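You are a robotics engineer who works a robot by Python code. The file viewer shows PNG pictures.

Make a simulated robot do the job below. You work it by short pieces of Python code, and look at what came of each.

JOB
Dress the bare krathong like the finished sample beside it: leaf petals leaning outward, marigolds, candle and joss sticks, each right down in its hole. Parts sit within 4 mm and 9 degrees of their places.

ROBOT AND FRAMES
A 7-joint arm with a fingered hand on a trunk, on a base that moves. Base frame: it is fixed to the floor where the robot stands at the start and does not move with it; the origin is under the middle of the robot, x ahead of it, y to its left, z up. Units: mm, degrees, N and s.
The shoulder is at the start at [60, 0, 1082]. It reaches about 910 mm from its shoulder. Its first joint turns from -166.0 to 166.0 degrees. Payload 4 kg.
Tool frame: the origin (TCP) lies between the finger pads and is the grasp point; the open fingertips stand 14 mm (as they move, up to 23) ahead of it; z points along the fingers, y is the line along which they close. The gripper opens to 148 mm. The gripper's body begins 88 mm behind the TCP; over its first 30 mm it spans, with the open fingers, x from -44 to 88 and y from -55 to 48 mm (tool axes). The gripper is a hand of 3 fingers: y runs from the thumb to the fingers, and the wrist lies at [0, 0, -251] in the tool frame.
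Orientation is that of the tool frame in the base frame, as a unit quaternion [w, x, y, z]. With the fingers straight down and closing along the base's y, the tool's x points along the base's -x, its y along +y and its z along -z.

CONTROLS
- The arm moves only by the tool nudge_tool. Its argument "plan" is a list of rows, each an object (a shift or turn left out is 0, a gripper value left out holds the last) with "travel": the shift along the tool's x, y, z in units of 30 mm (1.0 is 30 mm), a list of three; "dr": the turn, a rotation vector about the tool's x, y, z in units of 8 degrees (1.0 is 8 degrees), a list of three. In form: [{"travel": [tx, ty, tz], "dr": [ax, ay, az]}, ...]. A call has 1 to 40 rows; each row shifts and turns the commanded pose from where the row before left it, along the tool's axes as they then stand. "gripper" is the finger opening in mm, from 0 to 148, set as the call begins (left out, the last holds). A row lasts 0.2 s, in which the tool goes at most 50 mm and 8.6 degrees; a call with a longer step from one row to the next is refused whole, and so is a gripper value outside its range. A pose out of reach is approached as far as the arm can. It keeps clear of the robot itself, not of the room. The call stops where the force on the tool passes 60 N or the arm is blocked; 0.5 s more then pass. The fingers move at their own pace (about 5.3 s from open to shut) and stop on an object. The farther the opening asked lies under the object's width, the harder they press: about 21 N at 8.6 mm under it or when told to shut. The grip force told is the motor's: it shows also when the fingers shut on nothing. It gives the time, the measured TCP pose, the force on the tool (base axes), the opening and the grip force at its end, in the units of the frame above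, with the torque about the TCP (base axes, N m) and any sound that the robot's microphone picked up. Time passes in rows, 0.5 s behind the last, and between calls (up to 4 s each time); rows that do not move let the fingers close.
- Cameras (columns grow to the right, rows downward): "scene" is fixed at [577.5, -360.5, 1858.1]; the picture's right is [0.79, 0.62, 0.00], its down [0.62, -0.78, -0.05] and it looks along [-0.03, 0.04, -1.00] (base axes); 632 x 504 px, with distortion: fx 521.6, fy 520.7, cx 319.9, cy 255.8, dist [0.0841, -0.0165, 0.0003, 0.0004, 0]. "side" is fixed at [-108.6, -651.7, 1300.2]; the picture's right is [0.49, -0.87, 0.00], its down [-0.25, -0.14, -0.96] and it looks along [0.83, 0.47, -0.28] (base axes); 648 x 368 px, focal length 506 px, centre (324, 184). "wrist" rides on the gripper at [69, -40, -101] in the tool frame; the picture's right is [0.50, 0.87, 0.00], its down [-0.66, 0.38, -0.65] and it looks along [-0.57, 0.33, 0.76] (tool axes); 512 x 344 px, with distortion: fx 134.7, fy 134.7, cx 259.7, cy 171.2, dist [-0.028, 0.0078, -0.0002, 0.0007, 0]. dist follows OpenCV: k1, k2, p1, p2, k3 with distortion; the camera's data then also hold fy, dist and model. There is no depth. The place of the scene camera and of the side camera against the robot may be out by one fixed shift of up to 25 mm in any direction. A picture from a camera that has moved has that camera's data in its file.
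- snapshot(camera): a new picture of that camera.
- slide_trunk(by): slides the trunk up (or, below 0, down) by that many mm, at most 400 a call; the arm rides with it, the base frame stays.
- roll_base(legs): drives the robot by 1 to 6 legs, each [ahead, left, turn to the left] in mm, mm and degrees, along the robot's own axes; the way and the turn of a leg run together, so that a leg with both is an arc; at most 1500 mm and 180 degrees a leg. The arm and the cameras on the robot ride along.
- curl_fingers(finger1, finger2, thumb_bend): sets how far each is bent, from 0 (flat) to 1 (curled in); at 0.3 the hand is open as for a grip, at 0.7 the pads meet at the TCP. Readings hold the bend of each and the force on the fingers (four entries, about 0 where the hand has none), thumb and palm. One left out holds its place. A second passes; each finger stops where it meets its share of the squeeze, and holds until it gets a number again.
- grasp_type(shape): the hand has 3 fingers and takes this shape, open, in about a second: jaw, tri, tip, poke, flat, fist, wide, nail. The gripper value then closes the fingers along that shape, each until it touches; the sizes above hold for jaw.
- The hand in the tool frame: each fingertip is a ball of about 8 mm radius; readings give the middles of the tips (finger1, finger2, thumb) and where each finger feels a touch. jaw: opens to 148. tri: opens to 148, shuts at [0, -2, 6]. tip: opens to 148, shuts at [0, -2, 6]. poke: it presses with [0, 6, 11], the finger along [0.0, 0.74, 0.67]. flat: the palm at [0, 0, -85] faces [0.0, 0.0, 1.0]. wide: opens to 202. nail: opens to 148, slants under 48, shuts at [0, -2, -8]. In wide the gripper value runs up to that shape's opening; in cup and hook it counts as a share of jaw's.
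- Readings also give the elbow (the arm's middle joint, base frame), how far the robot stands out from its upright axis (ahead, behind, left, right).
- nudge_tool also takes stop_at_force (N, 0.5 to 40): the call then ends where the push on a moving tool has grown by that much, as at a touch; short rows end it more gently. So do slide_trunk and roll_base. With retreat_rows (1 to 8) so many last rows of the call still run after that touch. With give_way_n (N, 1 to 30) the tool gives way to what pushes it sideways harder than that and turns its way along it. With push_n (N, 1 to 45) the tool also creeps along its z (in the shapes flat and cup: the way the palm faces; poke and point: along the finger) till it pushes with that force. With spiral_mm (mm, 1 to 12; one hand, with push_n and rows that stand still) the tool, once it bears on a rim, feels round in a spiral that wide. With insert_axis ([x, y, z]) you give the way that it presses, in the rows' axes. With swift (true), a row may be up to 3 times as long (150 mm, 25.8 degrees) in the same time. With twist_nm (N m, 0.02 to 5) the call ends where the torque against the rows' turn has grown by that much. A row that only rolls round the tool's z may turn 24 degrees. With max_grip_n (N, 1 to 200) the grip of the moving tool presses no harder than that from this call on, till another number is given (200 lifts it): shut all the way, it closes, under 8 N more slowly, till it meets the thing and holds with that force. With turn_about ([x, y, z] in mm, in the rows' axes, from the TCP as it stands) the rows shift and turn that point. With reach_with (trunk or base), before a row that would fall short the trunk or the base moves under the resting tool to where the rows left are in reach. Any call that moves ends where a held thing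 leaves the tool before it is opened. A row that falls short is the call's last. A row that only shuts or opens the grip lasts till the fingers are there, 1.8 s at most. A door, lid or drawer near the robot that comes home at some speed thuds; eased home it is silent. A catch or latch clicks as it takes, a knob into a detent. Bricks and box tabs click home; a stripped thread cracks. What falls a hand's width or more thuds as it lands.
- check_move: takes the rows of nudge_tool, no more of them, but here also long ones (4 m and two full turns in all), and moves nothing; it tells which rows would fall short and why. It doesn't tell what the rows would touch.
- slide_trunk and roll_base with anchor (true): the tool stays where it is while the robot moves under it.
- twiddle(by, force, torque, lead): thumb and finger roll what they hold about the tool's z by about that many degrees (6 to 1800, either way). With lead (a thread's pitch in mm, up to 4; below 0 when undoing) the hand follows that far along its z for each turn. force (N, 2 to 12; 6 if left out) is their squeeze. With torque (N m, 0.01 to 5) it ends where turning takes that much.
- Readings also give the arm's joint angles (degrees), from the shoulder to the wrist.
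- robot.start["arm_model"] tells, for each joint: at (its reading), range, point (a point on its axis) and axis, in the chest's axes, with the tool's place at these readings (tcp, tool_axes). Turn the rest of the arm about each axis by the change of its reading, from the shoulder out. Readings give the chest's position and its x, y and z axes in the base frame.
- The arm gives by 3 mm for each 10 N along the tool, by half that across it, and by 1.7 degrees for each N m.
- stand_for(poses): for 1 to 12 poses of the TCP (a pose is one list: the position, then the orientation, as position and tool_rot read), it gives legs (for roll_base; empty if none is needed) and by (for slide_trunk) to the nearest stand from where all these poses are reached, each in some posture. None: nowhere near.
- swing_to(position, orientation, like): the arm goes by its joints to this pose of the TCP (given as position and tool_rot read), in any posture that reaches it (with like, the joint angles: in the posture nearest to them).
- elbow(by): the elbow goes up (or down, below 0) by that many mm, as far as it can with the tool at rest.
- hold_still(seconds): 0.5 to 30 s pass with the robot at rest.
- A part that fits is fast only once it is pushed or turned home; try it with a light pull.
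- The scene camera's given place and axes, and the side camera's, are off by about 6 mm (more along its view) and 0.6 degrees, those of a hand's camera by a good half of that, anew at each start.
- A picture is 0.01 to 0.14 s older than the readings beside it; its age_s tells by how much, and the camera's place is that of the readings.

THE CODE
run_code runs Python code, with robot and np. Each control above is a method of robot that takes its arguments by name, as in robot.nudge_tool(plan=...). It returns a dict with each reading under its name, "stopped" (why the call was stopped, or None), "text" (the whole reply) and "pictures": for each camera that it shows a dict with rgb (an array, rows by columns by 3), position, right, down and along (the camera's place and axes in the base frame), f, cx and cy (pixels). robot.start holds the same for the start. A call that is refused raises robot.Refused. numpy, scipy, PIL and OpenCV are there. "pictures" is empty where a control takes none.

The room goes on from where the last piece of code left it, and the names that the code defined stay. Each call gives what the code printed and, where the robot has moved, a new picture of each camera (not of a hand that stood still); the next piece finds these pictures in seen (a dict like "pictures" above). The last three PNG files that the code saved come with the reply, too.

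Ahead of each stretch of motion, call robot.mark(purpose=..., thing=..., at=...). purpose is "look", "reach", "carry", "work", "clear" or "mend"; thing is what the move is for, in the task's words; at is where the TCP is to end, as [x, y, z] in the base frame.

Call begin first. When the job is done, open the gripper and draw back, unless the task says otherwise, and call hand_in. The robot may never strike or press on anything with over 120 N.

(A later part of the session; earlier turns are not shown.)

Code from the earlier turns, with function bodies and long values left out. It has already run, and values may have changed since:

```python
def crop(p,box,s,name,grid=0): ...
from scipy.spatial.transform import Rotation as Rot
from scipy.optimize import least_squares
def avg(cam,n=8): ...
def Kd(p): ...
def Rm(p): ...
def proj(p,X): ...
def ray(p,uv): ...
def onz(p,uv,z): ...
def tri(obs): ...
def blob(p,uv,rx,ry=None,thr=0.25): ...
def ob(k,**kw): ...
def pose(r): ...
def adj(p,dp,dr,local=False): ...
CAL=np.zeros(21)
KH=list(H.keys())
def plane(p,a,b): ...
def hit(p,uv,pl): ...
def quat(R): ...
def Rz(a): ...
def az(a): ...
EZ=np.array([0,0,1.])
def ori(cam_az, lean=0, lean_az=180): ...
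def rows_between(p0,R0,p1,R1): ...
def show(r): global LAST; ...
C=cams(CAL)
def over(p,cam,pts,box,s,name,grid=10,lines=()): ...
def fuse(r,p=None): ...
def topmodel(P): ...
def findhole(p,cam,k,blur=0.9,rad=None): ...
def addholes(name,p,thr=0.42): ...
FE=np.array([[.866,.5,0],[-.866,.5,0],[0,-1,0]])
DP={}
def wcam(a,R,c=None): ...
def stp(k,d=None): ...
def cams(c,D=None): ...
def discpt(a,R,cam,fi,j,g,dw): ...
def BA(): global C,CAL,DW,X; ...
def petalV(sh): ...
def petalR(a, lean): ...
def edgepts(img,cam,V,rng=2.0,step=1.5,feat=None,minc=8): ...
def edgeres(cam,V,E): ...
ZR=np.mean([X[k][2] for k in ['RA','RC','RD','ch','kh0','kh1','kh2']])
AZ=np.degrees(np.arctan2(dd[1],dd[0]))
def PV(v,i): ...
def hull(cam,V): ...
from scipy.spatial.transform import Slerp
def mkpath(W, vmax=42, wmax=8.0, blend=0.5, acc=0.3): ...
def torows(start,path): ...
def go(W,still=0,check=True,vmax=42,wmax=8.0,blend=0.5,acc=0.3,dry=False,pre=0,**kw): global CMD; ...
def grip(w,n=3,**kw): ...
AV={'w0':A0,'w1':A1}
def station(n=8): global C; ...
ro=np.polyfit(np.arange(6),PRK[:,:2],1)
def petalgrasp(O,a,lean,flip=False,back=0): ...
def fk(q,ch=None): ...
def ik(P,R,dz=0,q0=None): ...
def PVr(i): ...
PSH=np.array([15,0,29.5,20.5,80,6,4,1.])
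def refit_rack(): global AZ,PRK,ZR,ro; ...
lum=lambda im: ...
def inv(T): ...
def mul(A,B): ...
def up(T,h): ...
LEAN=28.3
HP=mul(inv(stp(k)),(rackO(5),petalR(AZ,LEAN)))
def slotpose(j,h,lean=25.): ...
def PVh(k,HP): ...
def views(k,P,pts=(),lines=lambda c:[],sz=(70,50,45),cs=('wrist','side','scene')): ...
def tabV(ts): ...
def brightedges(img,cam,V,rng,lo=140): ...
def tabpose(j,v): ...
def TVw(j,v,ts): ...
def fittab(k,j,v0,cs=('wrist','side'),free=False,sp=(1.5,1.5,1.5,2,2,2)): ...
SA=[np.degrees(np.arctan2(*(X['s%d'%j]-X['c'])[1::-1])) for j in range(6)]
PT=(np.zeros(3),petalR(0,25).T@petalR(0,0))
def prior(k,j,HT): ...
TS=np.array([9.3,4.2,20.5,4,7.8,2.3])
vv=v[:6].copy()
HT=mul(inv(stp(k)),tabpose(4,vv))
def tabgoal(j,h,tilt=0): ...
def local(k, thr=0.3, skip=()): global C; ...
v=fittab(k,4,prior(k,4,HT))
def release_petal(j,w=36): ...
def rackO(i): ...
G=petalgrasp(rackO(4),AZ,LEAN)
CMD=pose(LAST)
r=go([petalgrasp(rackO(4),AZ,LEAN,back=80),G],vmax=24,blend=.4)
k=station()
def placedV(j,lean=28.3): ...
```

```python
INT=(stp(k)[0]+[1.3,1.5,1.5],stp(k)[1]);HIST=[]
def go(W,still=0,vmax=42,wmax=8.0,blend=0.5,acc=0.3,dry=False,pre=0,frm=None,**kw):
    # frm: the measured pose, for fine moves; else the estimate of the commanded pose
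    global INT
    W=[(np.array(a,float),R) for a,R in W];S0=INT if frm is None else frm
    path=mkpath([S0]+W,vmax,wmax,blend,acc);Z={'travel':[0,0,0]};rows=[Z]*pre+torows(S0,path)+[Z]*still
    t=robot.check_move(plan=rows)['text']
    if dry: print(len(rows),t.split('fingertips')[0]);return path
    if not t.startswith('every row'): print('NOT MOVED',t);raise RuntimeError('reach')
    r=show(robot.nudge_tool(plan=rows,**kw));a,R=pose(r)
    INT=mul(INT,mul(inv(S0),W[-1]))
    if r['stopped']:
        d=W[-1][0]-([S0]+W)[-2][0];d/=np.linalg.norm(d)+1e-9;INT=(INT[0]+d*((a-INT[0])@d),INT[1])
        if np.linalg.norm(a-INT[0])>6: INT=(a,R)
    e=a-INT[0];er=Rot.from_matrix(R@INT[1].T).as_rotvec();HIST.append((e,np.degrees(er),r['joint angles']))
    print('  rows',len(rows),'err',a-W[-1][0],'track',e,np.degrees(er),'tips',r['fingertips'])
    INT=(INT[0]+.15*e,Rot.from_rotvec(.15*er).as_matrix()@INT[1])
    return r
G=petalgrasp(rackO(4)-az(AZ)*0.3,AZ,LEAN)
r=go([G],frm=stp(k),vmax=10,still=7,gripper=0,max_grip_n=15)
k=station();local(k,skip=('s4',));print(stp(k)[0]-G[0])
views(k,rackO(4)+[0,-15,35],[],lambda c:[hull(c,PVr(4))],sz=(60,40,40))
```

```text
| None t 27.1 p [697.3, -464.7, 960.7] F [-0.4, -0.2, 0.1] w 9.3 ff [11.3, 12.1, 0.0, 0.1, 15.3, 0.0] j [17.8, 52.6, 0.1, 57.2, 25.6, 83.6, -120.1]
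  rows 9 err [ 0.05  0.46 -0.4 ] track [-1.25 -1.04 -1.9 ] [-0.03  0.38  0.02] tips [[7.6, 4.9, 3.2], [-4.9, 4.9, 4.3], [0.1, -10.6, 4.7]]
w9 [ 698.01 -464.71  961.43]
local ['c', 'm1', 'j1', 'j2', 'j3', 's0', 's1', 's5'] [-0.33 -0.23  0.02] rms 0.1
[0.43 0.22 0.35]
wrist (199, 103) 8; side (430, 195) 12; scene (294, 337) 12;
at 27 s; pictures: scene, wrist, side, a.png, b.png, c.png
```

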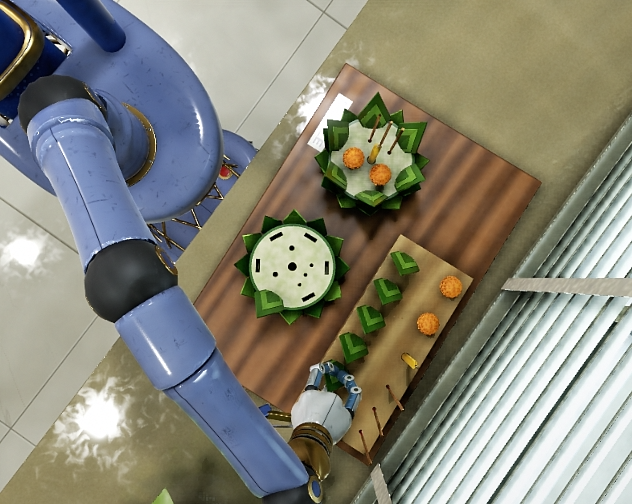

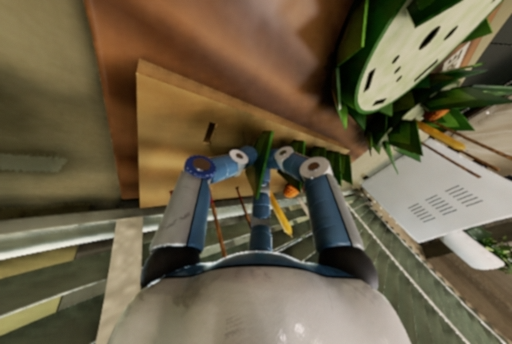

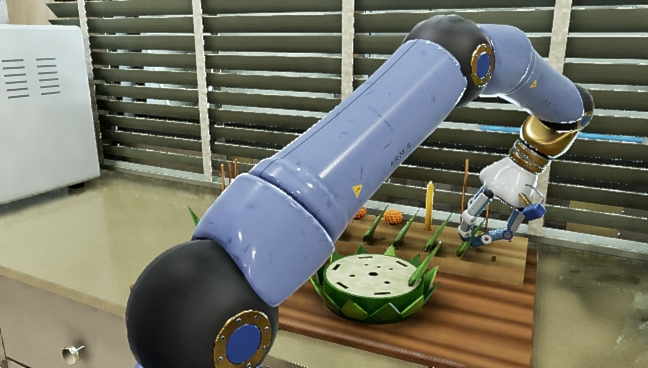

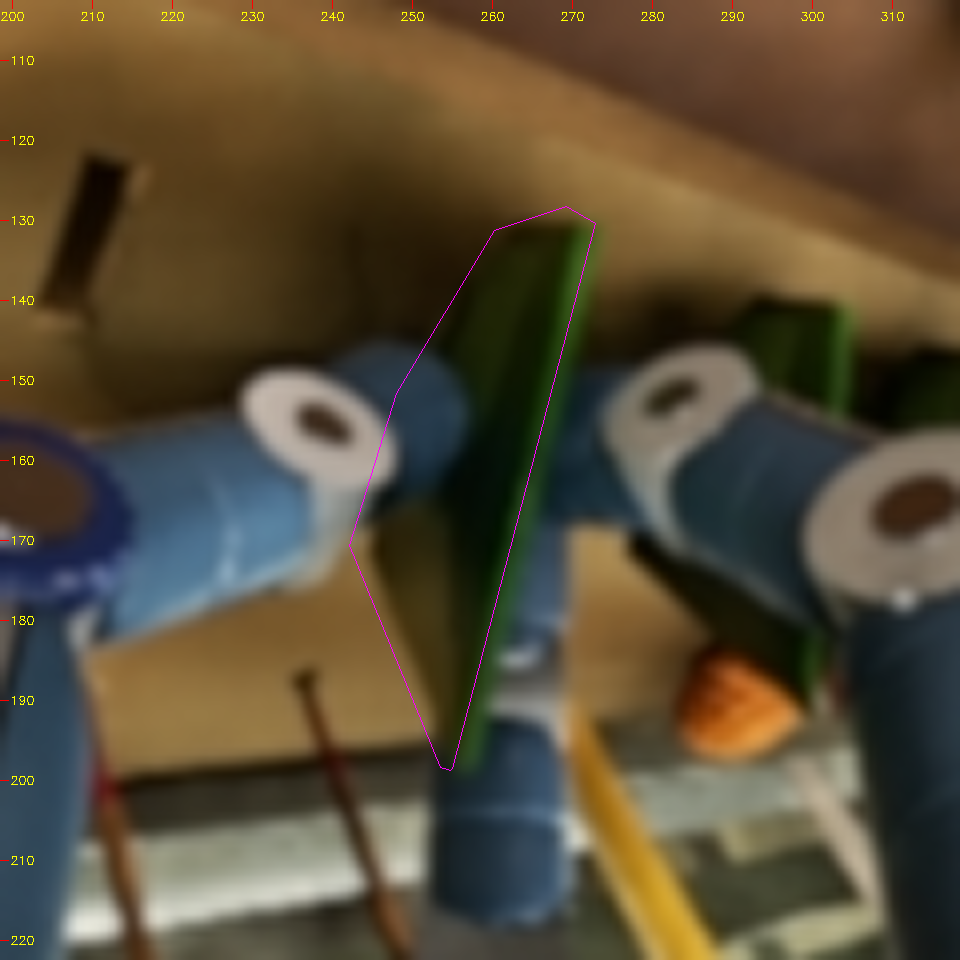

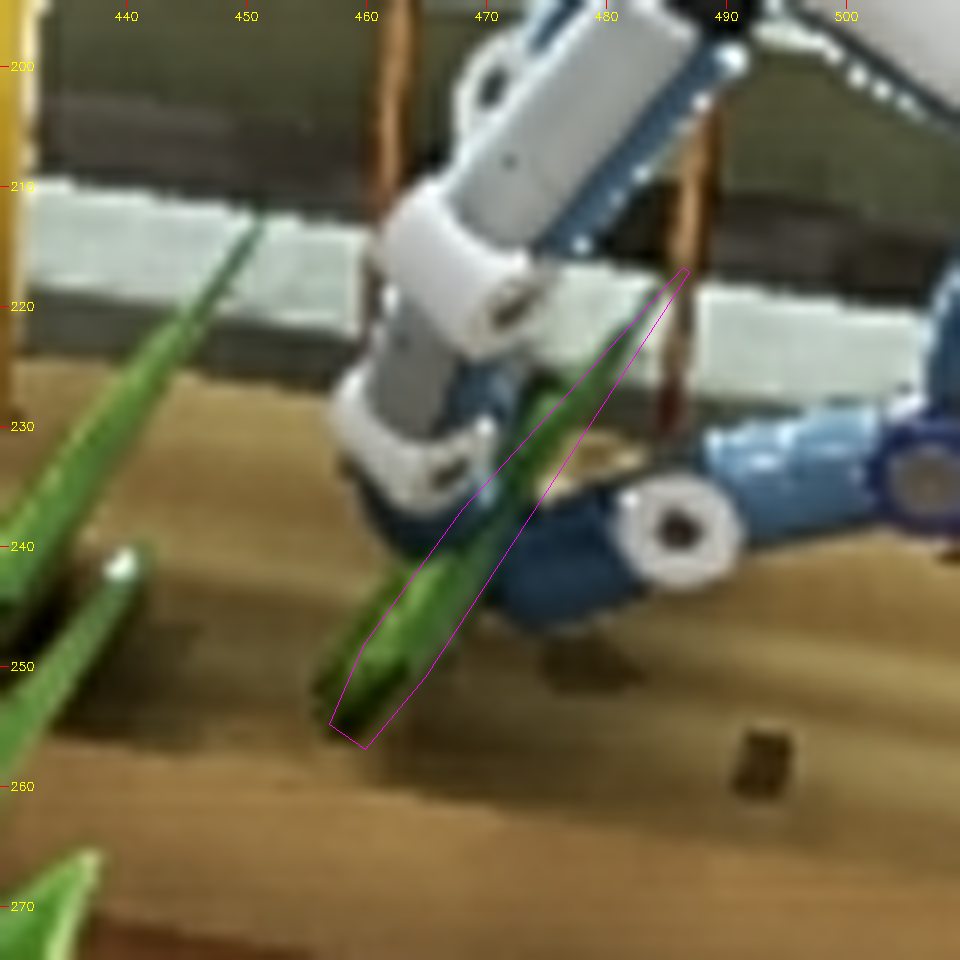

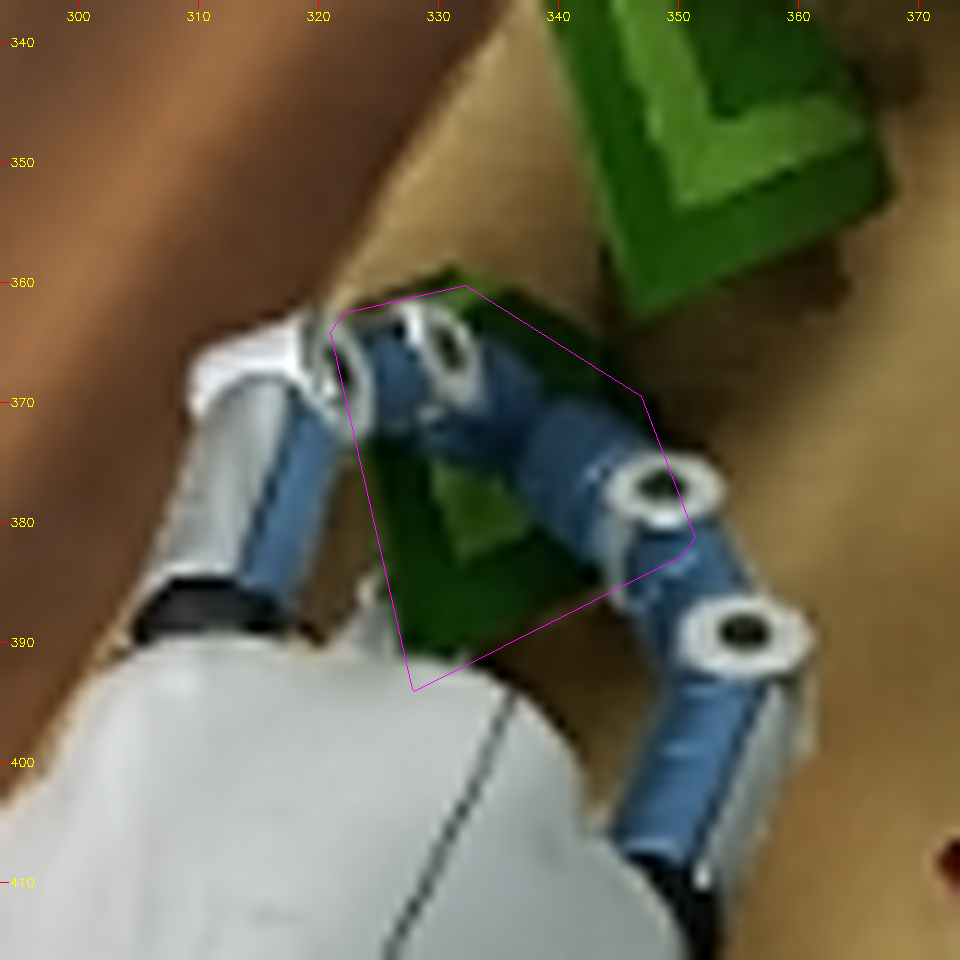

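```python
from scipy.spatial import cKDTree
def petalcloud(O,Rp):
    P=[]
    for u in np.arange(0,81,4.):
        hw=np.interp(u,[0,20,80],[15,29.5,0])
        P+=[[x,0,u] for x in np.linspace(-hw,hw,int(hw/2)+2)]
    return O+np.array(P)@Rp.T
def seg(a,b,st=3): a=np.array(a,float);return a+np.linspace(0,1,int(np.linalg.norm(b-a)/st)+2)[:,None]*(np.array(b)-a)
WORLD={}
for i in range(4): WORLD['rp%d'%i]=(petalcloud(rackO(i),petalR(AZ,28)),3)
def placed(j): WORLD['p%d'%j]=(petalcloud(X['s%d'%j]+az(SA[j]),petalR(SA[j],27.5)),3)
placed(4)
for i in range(3): WORLD['k%d'%i]=(seg(X['kh%d'%i],X['kt%d'%i]),3)
WORLD['candle']=(seg(X['ch'],X['ct']+[0,0,4]),7)
def maricloud(P): return np.array([P+az(a)*5 for a in range(0,360,30)]),14.5
WORLD['MA']=maricloud(X['MA']);WORLD['MB']=maricloud(X['MB'])
sc0=np.mean([X['st%d'%i] for i in range(6)],0)
WORLD['sample']=(np.concatenate([seg(X['st%d'%i],(X['st%d'%i]-sc0)*.65+sc0-[0,0,74]) for i in range(6)]+[seg(sc0+[d,27,0],sc0+[d,27,72]) for d in (-22,0,20)]+[seg(sc0,X['Sct'])]),8)
WORLD['top']=(np.array([X['c']+az(a)*r_ for a in range(0,360,4) for r_ in range(0,76,4)]),0)
def handcloud(w):
    r=(w+16)/2;P=[];Rr=[]
    for e in FE:
        J=[e*(r+1)+EZ*5,e*(r+13.5)-EZ*8,e*(54.6-(26-r)*.6)-EZ*39,e*40-EZ*88]
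        for a,b,q in zip(J[:-1],J[1:],(9,10,11)):
            s=seg(a,b,4);P+=list(s);Rr+=[q]*len(s)
    for z in (-105,): 
        for a in range(0,360,30): P.append(az(a)*33+EZ*z);Rr.append(19)
    P+=[[0,0,-105],[0,0,-150],[0,0,-200],[0,0,-251],[78,-45,-113]];Rr+=[20,38,48,50,24]
    return np.array(P,float),np.array(Rr,float)
def clearance(path,w,held=None,skip=(),start=None):
    P,Rr=handcloud(w)
    if held is not None: P=np.r_[P,held[0]];Rr=np.r_[Rr,np.full(len(held[0]),held[1])]
    L=[start or INT]+path;ps=[]
    for A,B in zip(L[:-1],L[1:]):
        for t,Rq in zip((.25,.5,.75,1),Slerp([0,1],Rot.from_matrix([A[1],B[1]]))([.25,.5,.75,1]).as_matrix()): ps.append(A[0]*(1-t)+B[0]*t+P@Rq.T)
    ps=np.array(ps);o={}
    for n,(Q,q) in WORLD.items():
        if n in skip: continue
        d=cKDTree(Q).query(ps)[0]-Rr-q;o[n]=(round(float(d.min()),1),round(float(d.min(1).argmin()/4),1))
    d=(825.6-(ps[...,1]+134.5)*0.052-ps[...,0])-Rr;o['blind']=(round(float(d.min()),1),round(float(d.min(1).argmin()/4),1))
    o={n:v for n,v in o.items() if v[0]<25};print('clear',len(path),o);return min([v[0] for v in o.values()]+[99])
def grasped_petal(k,i):
    global HP,HT,HELD
    HP=mul(inv(stp(k)),(rackO(i)-az(AZ)*0.6,petalR(AZ,LEAN-.3)));HT=mul(HP,PT);WORLD.pop('rp%d'%i,None)
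    HT=(HT[0]-HT[1][:,2]*0.6,HT[1])
    HELD=(np.r_[petalcloud(*HP),HT[0]+tabV(TS)@HT[1].T],3)
grasped_petal(k,4)
T=tabgoal(3,33);S0=INT
def mid(A,B,t): return A[0]*(1-t)+B[0]*t,Slerp([0,1],Rot.from_matrix([A[1],B[1]]))([t]).as_matrix()[0]
def atz(T,z): return np.r_[T[0][:2],z],T[1]
W=[up(S0,az(AZ)*2+[0,0,60]),atz(mid(S0,T,.35),1082),atz(mid(S0,T,.92),1082),T]
clearance(go(W,vmax=28,dry=True),9,HELD)
```

```text
16 every row is in reach

clear 16 {'rp3': (6.5, 3.8), 'top': (9.5, 15.8)}
at 27 s; pictures: scene, wrist, side
```

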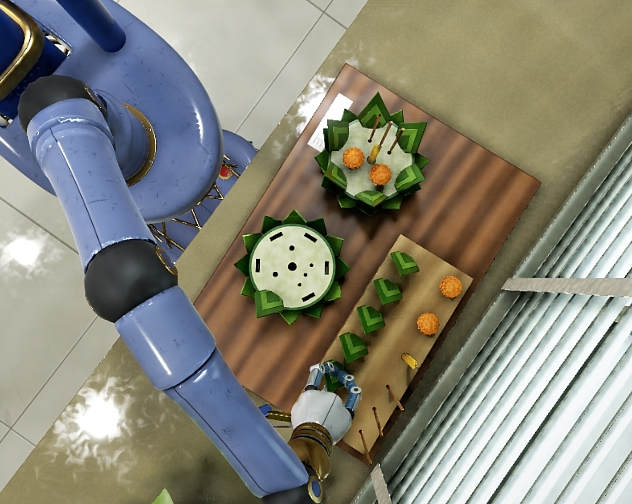

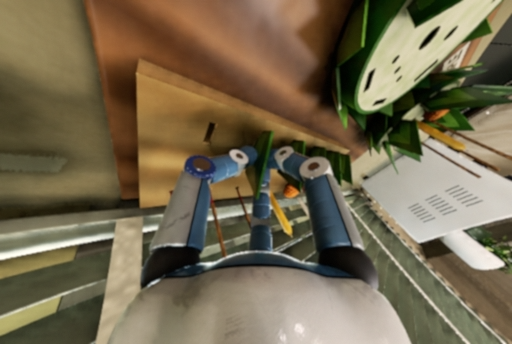

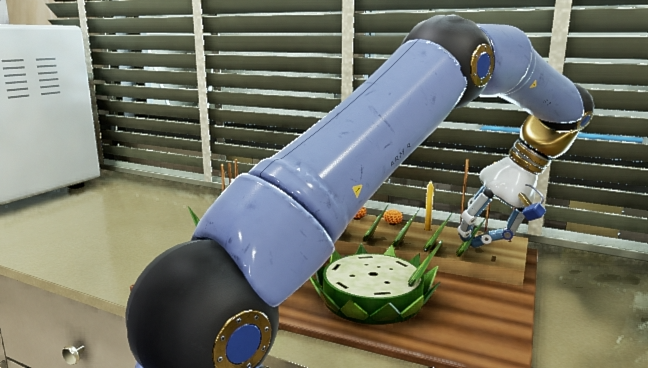

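```python
def liftW(S0): return [up(S0,az(AZ)*1.5+[0,0,36]),up(S0,az(AZ)*11+[0,0,72])]
W=liftW(S0)+[atz(mid(S0,T,.35),1080),atz(mid(S0,T,.92),1078),T]
robot.mark(purpose='carry',thing='leaf petal',at=tabgoal(3,0)[0].tolist())
r=go(W,vmax=28,still=1)
def lookslot(j,cs=('wrist','side')):
    global k,v
    k=station();local(k,skip=['s%d'%j]+['s%d'%i for i in range(6) if 'p%d'%i in WORLD])
    v=fittab(k,j,prior(k,j,HT),cs=cs,sp=(1,1,.5,1.5,1.5,1.5))
    views(k,tabpose(j,v)[0]-[0,0,12],[X['s%d'%j]],lambda c:[hull(c,TVw(j,v,v[6:])),hull(c,PVh(k,HP))],sz=(40,30,40))
lookslot(3)
```

```text
| None t 31.2 p [464.4, -409.4, 1009.3] F [0.0, 0.1, -0.1] w 8.8 ff [11.8, 12.0, 0.0, 0.1, 18.9, 0.0] j [11.3, -8.2, -5.6, 139.1, 32.4, 38.3, -77.3]
  rows 18 err [-0.48 -0.57  0.36] track [-0.48 -0.57  0.36] [-0.03  0.01  0.12] tips [[7.2, 4.4, 4.6], [-4.9, 5.0, 4.1], [0.8, -11.8, 6.5]]
w10 [ 465.43 -410.29 1009.13]
local ['c', 'm1', 'j1', 's0', 's1', 's2'] [-0.49  0.43  0.02] rms 0.11
prior [-0.82  0.65 33.18  0.14 -0.03  0.14] 
fit [-1.1   0.11 32.38 -0.72 -0.92 -0.63  9.3   4.2  20.5   4.    7.8   2.3 ] {'wrist': (16, np.float64(0.14)), 'side': (24, np.float64(0.19))} tip(across,out,up) [-0.77 -0.15 11.88]
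wrist (213, 97) 12; side (353, 250) 16; scene (216, 225) 12;
at 31 s; pictures: scene, wrist, side, a.png, b.png, c.png
```

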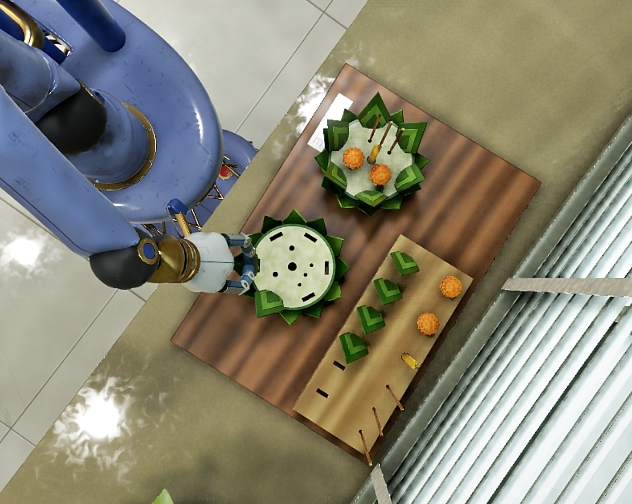

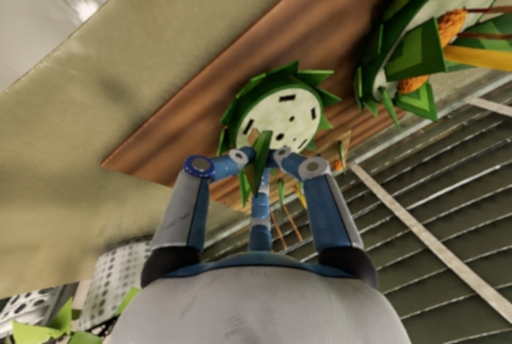

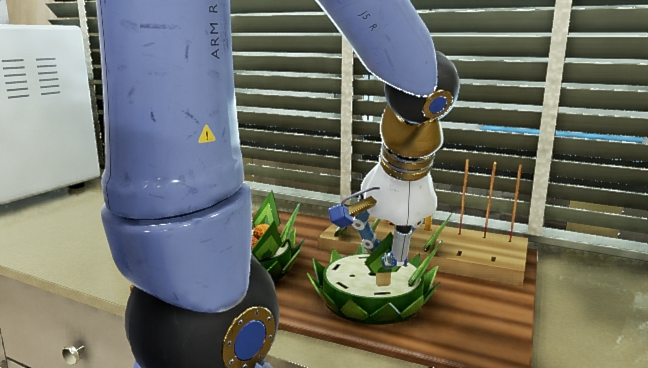

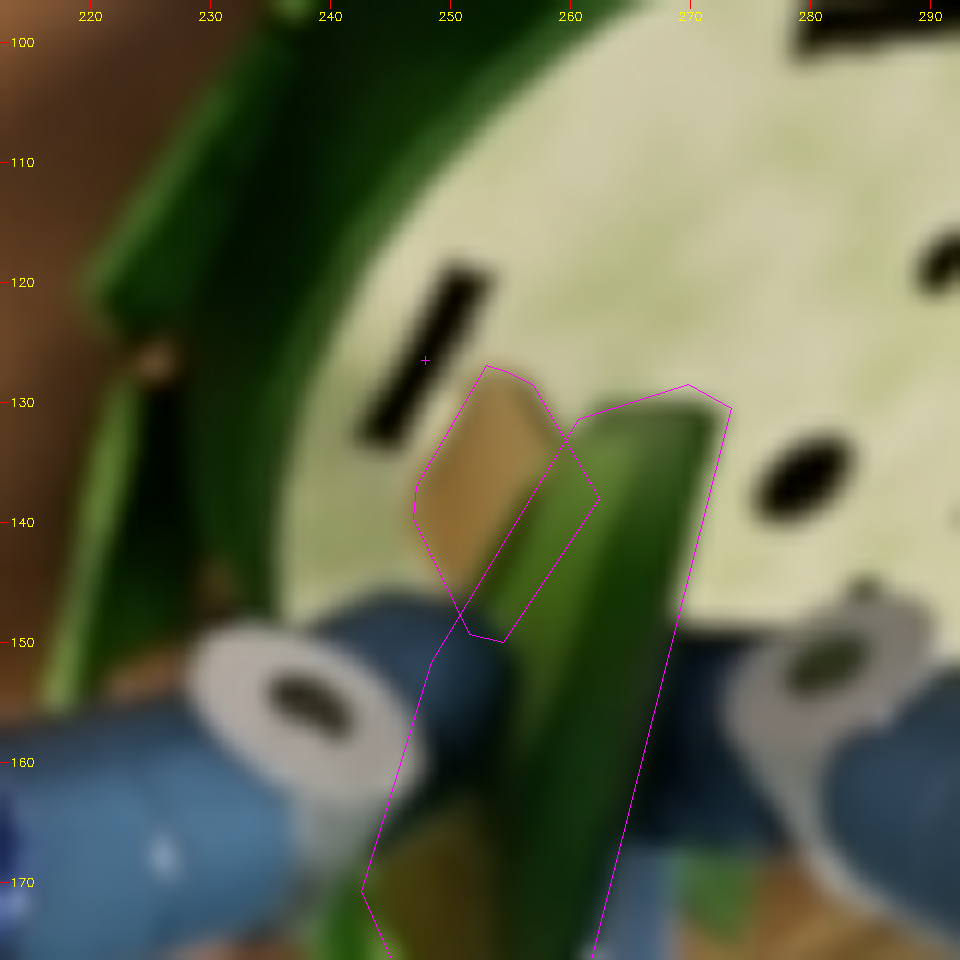

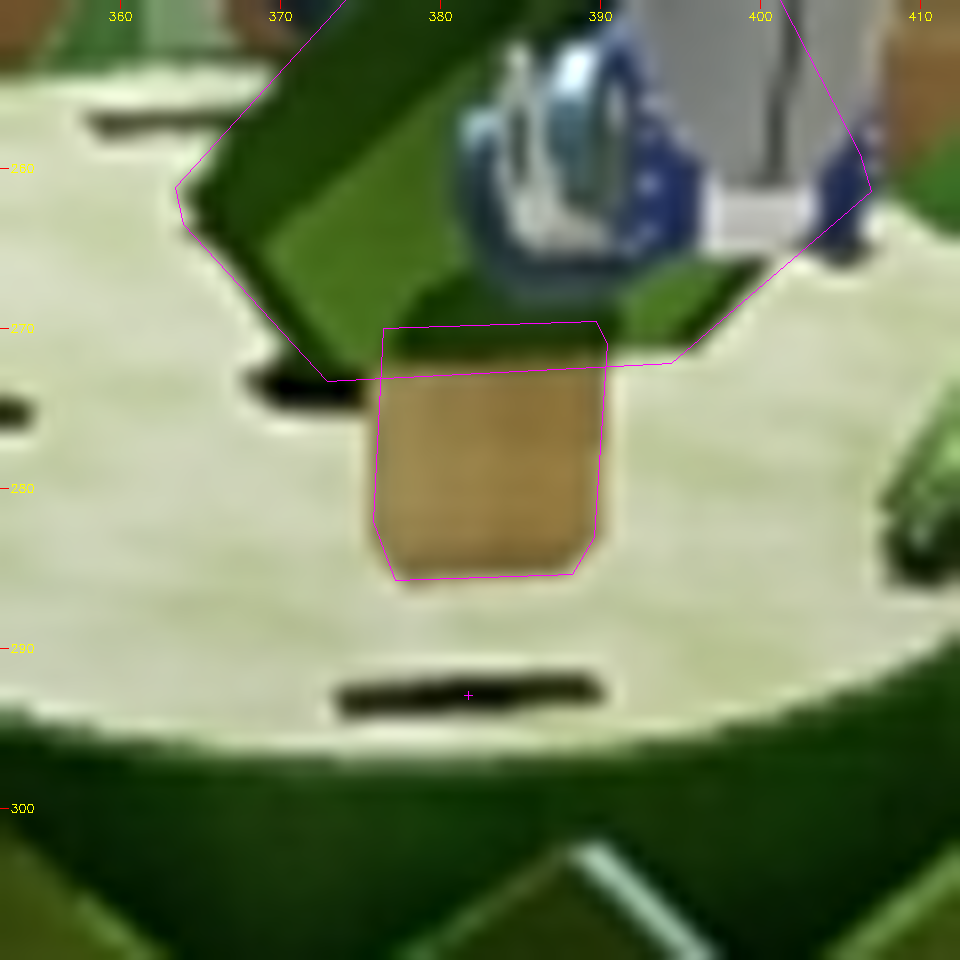

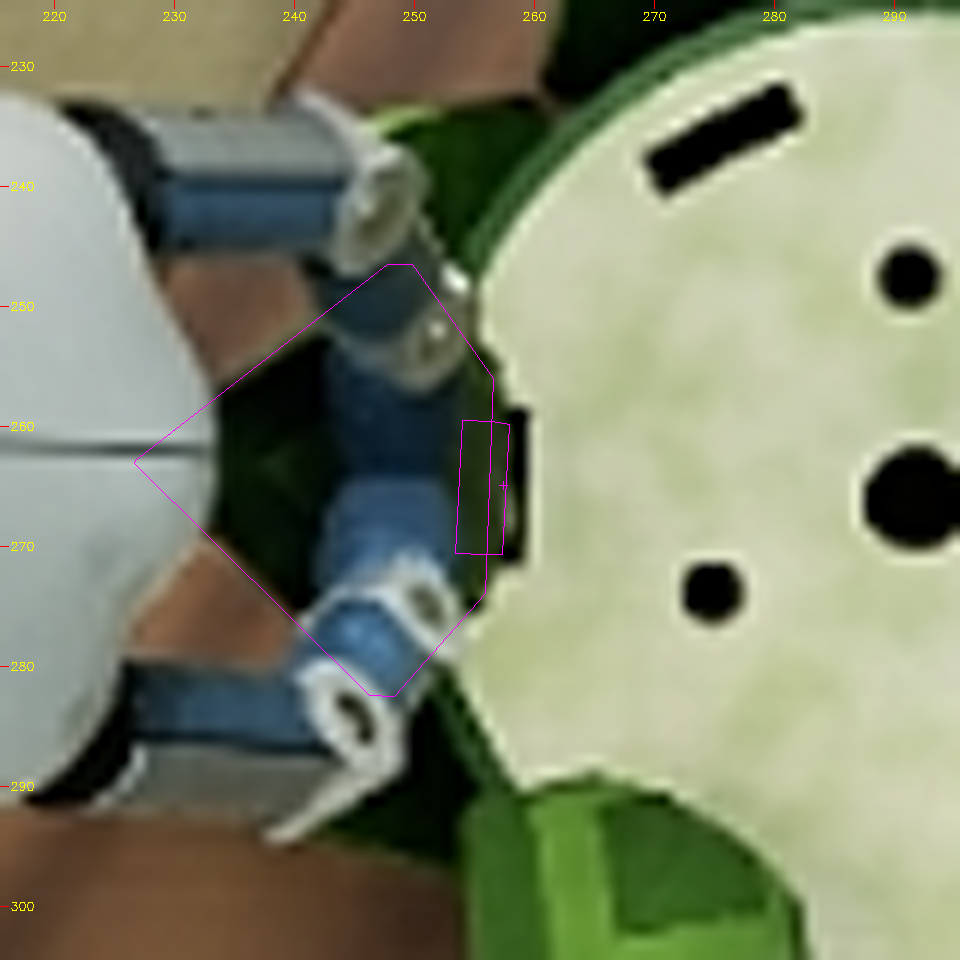

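```python
TS=np.array([9.7,4.0,20.5,4,7.8,2.3])
def insert_petal(j,wt=0.8):
    global HT,k,r
    p0=prior(k,j,HT);vv=p0+(v[:6]-p0)*wt;HT=mul(inv(stp(k)),tabpose(j,vv))
    r=go([tabgoal(j,25),tabgoal(j,-3)],frm=stp(k),vmax=4.5,stop_at_force=4,acc=.5)
    k=station(4);local(k,skip=['s%d'%j]+['s%d'%i for i in range(6) if 'p%d'%i in WORLD]);p=prior(k,j,HT);print('seat',p)
    return p
p=insert_petal(3)
views(k,X['s3'],[X[h] for h in KH],sz=(60,45,60))
```

```text
| stopped in row 9: the force on the tool changed by as much as was asked; the commanded pose now lies on the row's line, as far along as the tool got t 33.8 p [465.9, -409.1, 975.4] F [-0.7, -0.2, 0.7] w 8.8 ff [12.5, 11.9, 0.0, 0.0, 19.2, 0.0] j [10.0, -4.0, -6.3, 142.3, 38.3, 31.7, -84.6]
  rows 9 err [ 1.34 -0.73  1.66] track [ 1.39 -1.71  0.  ] [ 0.04 -0.05  0.04] tips [[7.1, 4.3, 3.9], [-4.9, 5.0, 4.1], [-0.1, -12.2, 4.4]]
w11 [ 466.3  -409.36  975.79]
local ['m1', 's1', 's2'] [-0.91  0.64 -0.15] rms 0.1
seat [-0.84 -0.61 -1.04 -0.23  0.07 -0.1 ]
wrist (197, 83) 8; side (337, 248) 11; scene (197, 205) 8;
at 34 s; pictures: scene, wrist, side, a.png, b.png, c.png
```

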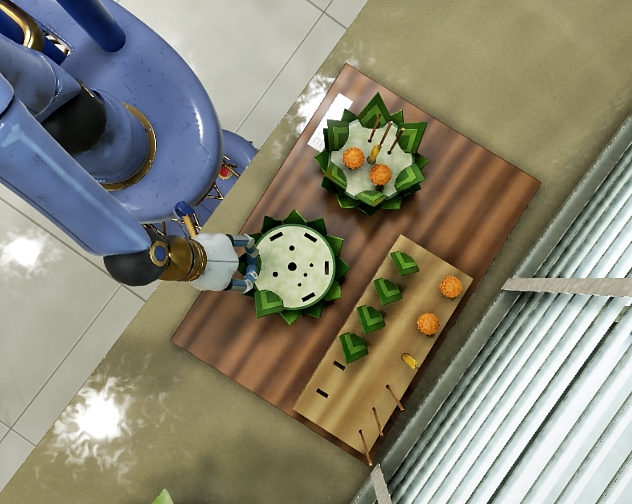

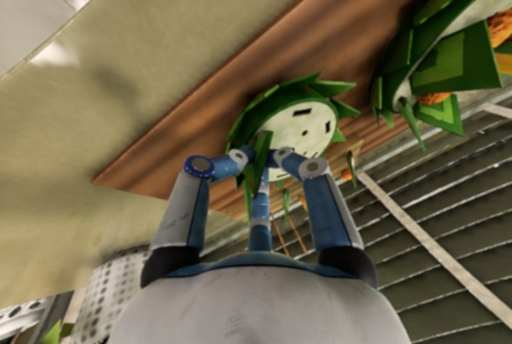

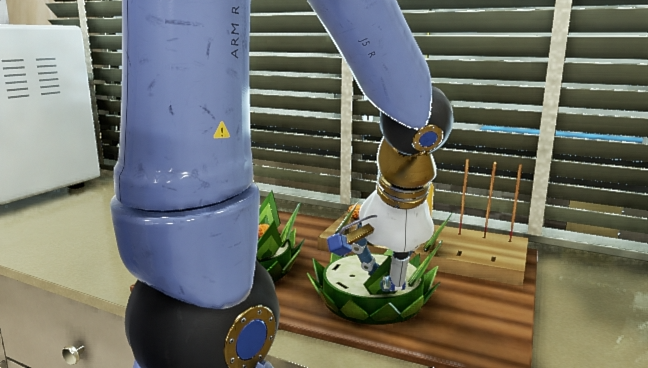

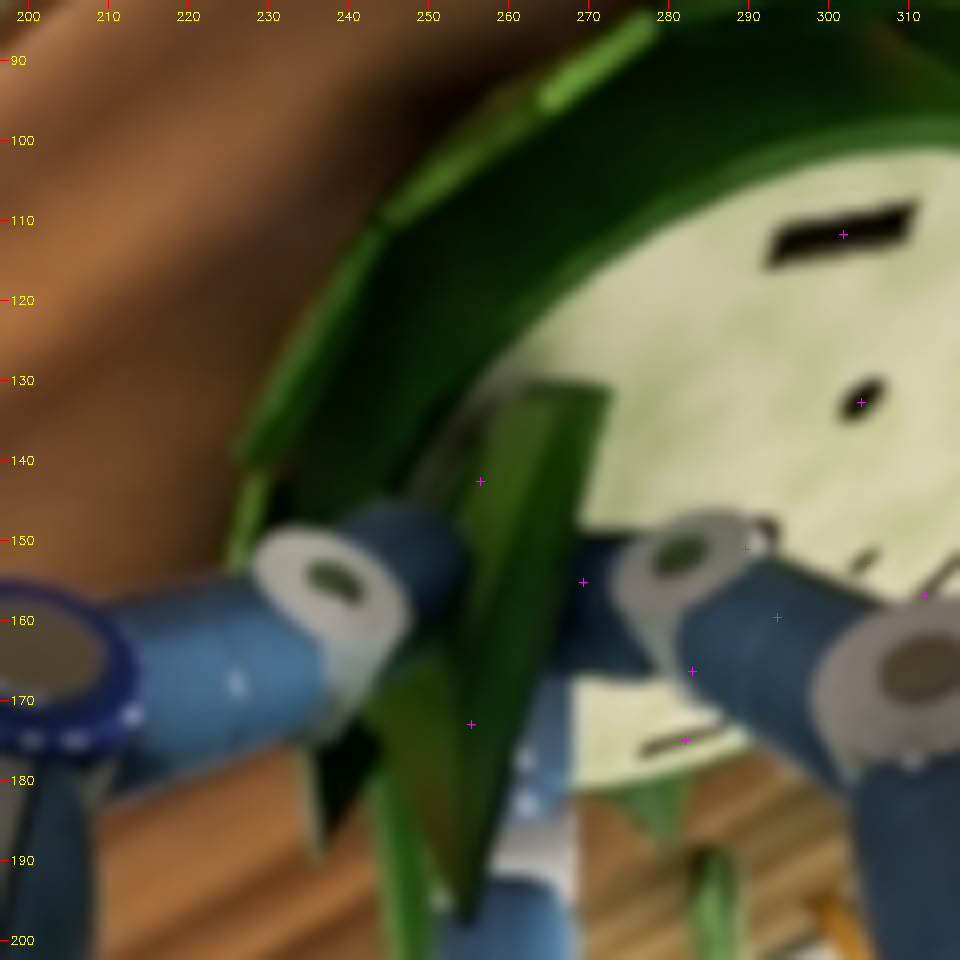

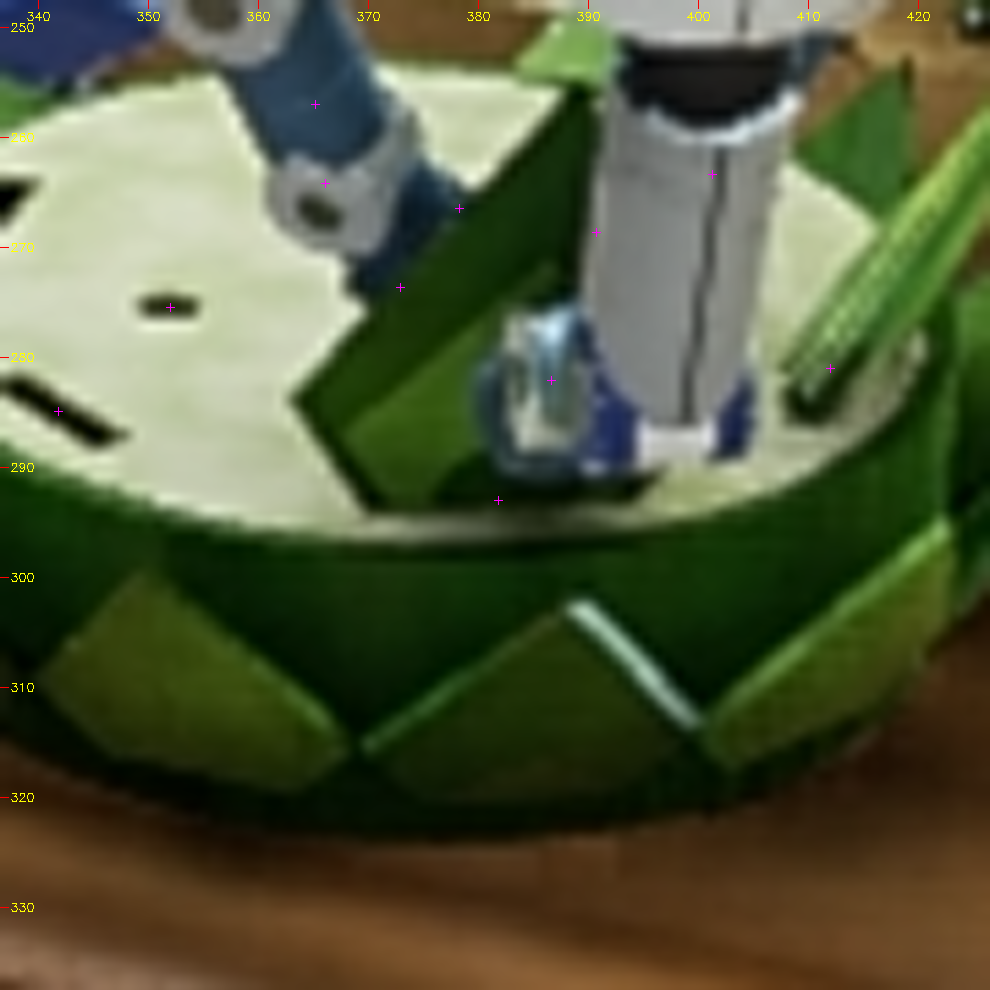

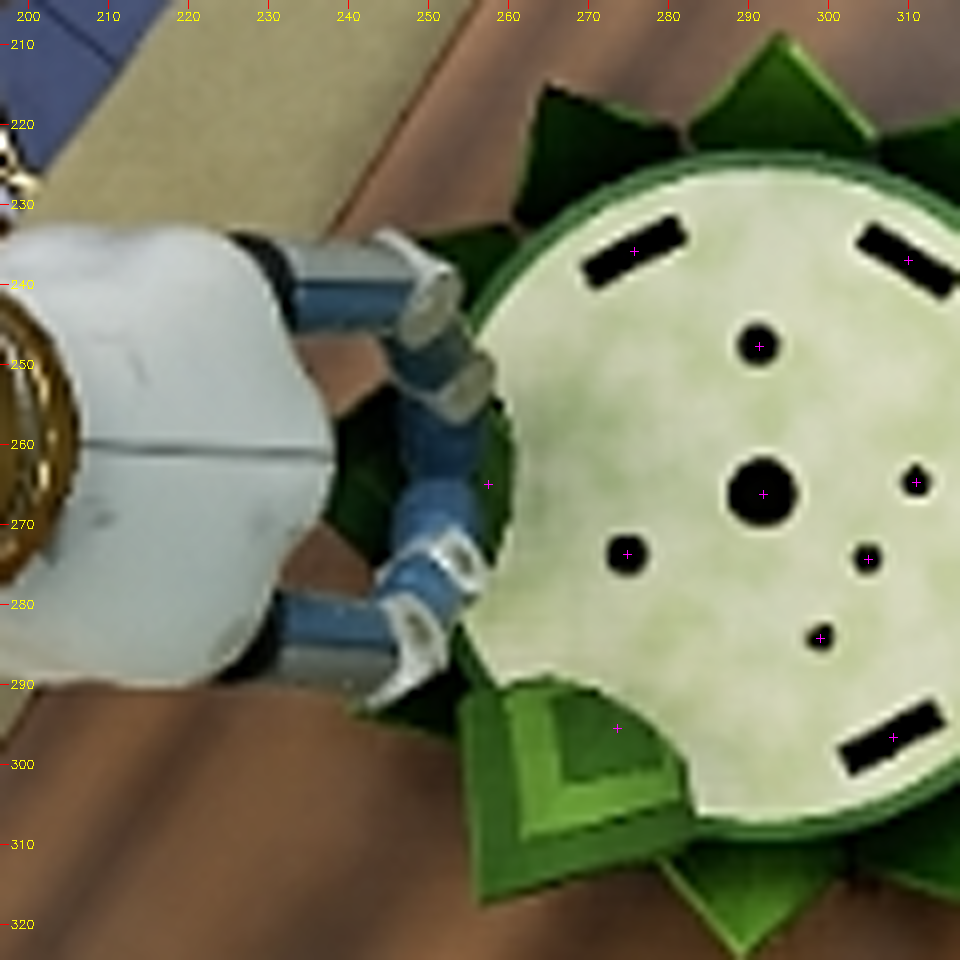

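```python
def safego(W,w,held=None,skip=(),minc=3,**kw):
    kk={a:b for a,b in kw.items() if a in('vmax','wmax','blend','acc')}
    S0=kw.get('frm') or INT
    c=clearance(mkpath([S0]+W,**kk),w,held,skip,start=S0)
    if c<minc: raise RuntimeError('too near')
    return go(W,**kw)
def release_petal(j,w=36):
    u=petalR(SA[j],27)[:,2];T=up(INT,u*66);placed(j)
    robot.mark(purpose='clear',thing='leaf petal',at=T[0].tolist())
    return safego([T],w,skip=('p%d'%j,),gripper=w,pre=3,vmax=22,acc=.4)
def reach_petal(i,flip=False,via=None):
    global k,r
    G=petalgrasp(rackO(i)-az(AZ)*0.6,AZ,LEAN,flip);A=petalgrasp(rackO(i),AZ,LEAN,flip,back=85)
    robot.mark(purpose='reach',thing='leaf petal',at=G[0].tolist())
    W=(via(INT,A) if via else [atz(mid(INT,A,.15),1056)])+[A,petalgrasp(rackO(i)-az(AZ)*1.5,AZ,LEAN,flip,back=8)]
    r=safego(W,36,minc=1,vmax=28,blend=.4)
    k=station(4);local(k,skip=['s%d'%i for i in range(6) if 'p%d'%i in WORLD])
    r=go([G],frm=stp(k),vmax=14,acc=.5,still=7,gripper=0,max_grip_n=15)
    k=station(6);local(k,skip=['s%d'%i for i in range(6) if 'p%d'%i in WORLD]);print('grasp err',stp(k)[0]-G[0]);grasped_petal(k,i)
    views(k,rackO(i)+[0,-15,35],[],lambda c:[hull(c,PVr(i))]+[hull(c,placedV(j)) for j in range(6) if 'p%d'%j in WORLD and c['f']>200],sz=(60,90,110))
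release_petal(3);reach_petal(3)
```

```text
clear 5 {'p4': (18.6, 0.0), 'top': (23.5, 0.0)}
| None t 36.9 p [440.4, -426.6, 1032.7] F [-0.5, -0.3, -0.3] w 35.9 ff [0.0, 0.0, 0.0, 0.0, 0.1, 0.1] j [13.7, -14.5, -7.6, 139.4, 27.5, 44.4, -76.4]
  rows 8 err [-0.18 -1.2  -1.51] track [-0.18 -1.2  -1.51] [ 0.03 -0.04  0.04] tips [[22.0, 12.1, 5.3], [-22.1, 13.0, 6.1], [0.0, -26.1, 5.9]]
clear 15 {'rp2': (22.8, 14.8), 'rp3': (6.5, 14.8), 'p4': (12.4, 5.2), 'p3': (13.0, 1.0)}
| None t 40.4 p [692.1, -413.4, 966.7] F [1.0, -0.5, -0.6] w 35.9 ff [0.1, 0.0, 0.0, 0.1, 0.1, 0.1] j [12.5, 47.8, -1.2, 65.3, 28.0, 78.7, -118.3]
  rows 15 err [ 0.86 -1.27 -1.44] track [ 0.86 -1.27 -1.44] [-0.   -0.04 -0.2 ] tips [[22.0, 12.1, 5.3], [-22.1, 13.0, 6.1], [0.0, -26.1, 5.9]]
w12 [ 692.77 -413.54  967.33]
local ['j1', 'j2', 's0', 's1', 's5'] [-0.09 -0.21  0.49] rms 0.14
| None t 42.5 p [690.2, -407.6, 960.6] F [0.2, -1.2, 0.1] w 9.0 ff [11.6, 11.3, 0.0, 0.0, 15.9, 0.1] j [12.0, 47.7, -1.0, 66.7, 27.9, 77.5, -118.7]
  rows 9 err [-0.71  1.65 -0.5 ] track [ 0.62  0.23 -0.61] [-0.08 -0.13  0.27] tips [[5.6, 5.4, 2.8], [-5.7, 6.6, 2.7], [-0.2, -10.5, 5.4]]
w13 [ 690.73 -408.01  960.95]
local ['j1', 'j2', 's0', 's1', 's5'] [-0.36 -0.11  0.29] rms 0.07
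grasp err [-0.55  1.14  0.14]
wrist (198, 104) 8; side (347, 140) 5; scene (242, 238) 4;
at 42 s; pictures: scene, wrist, side, a.png, b.png, c.png
```

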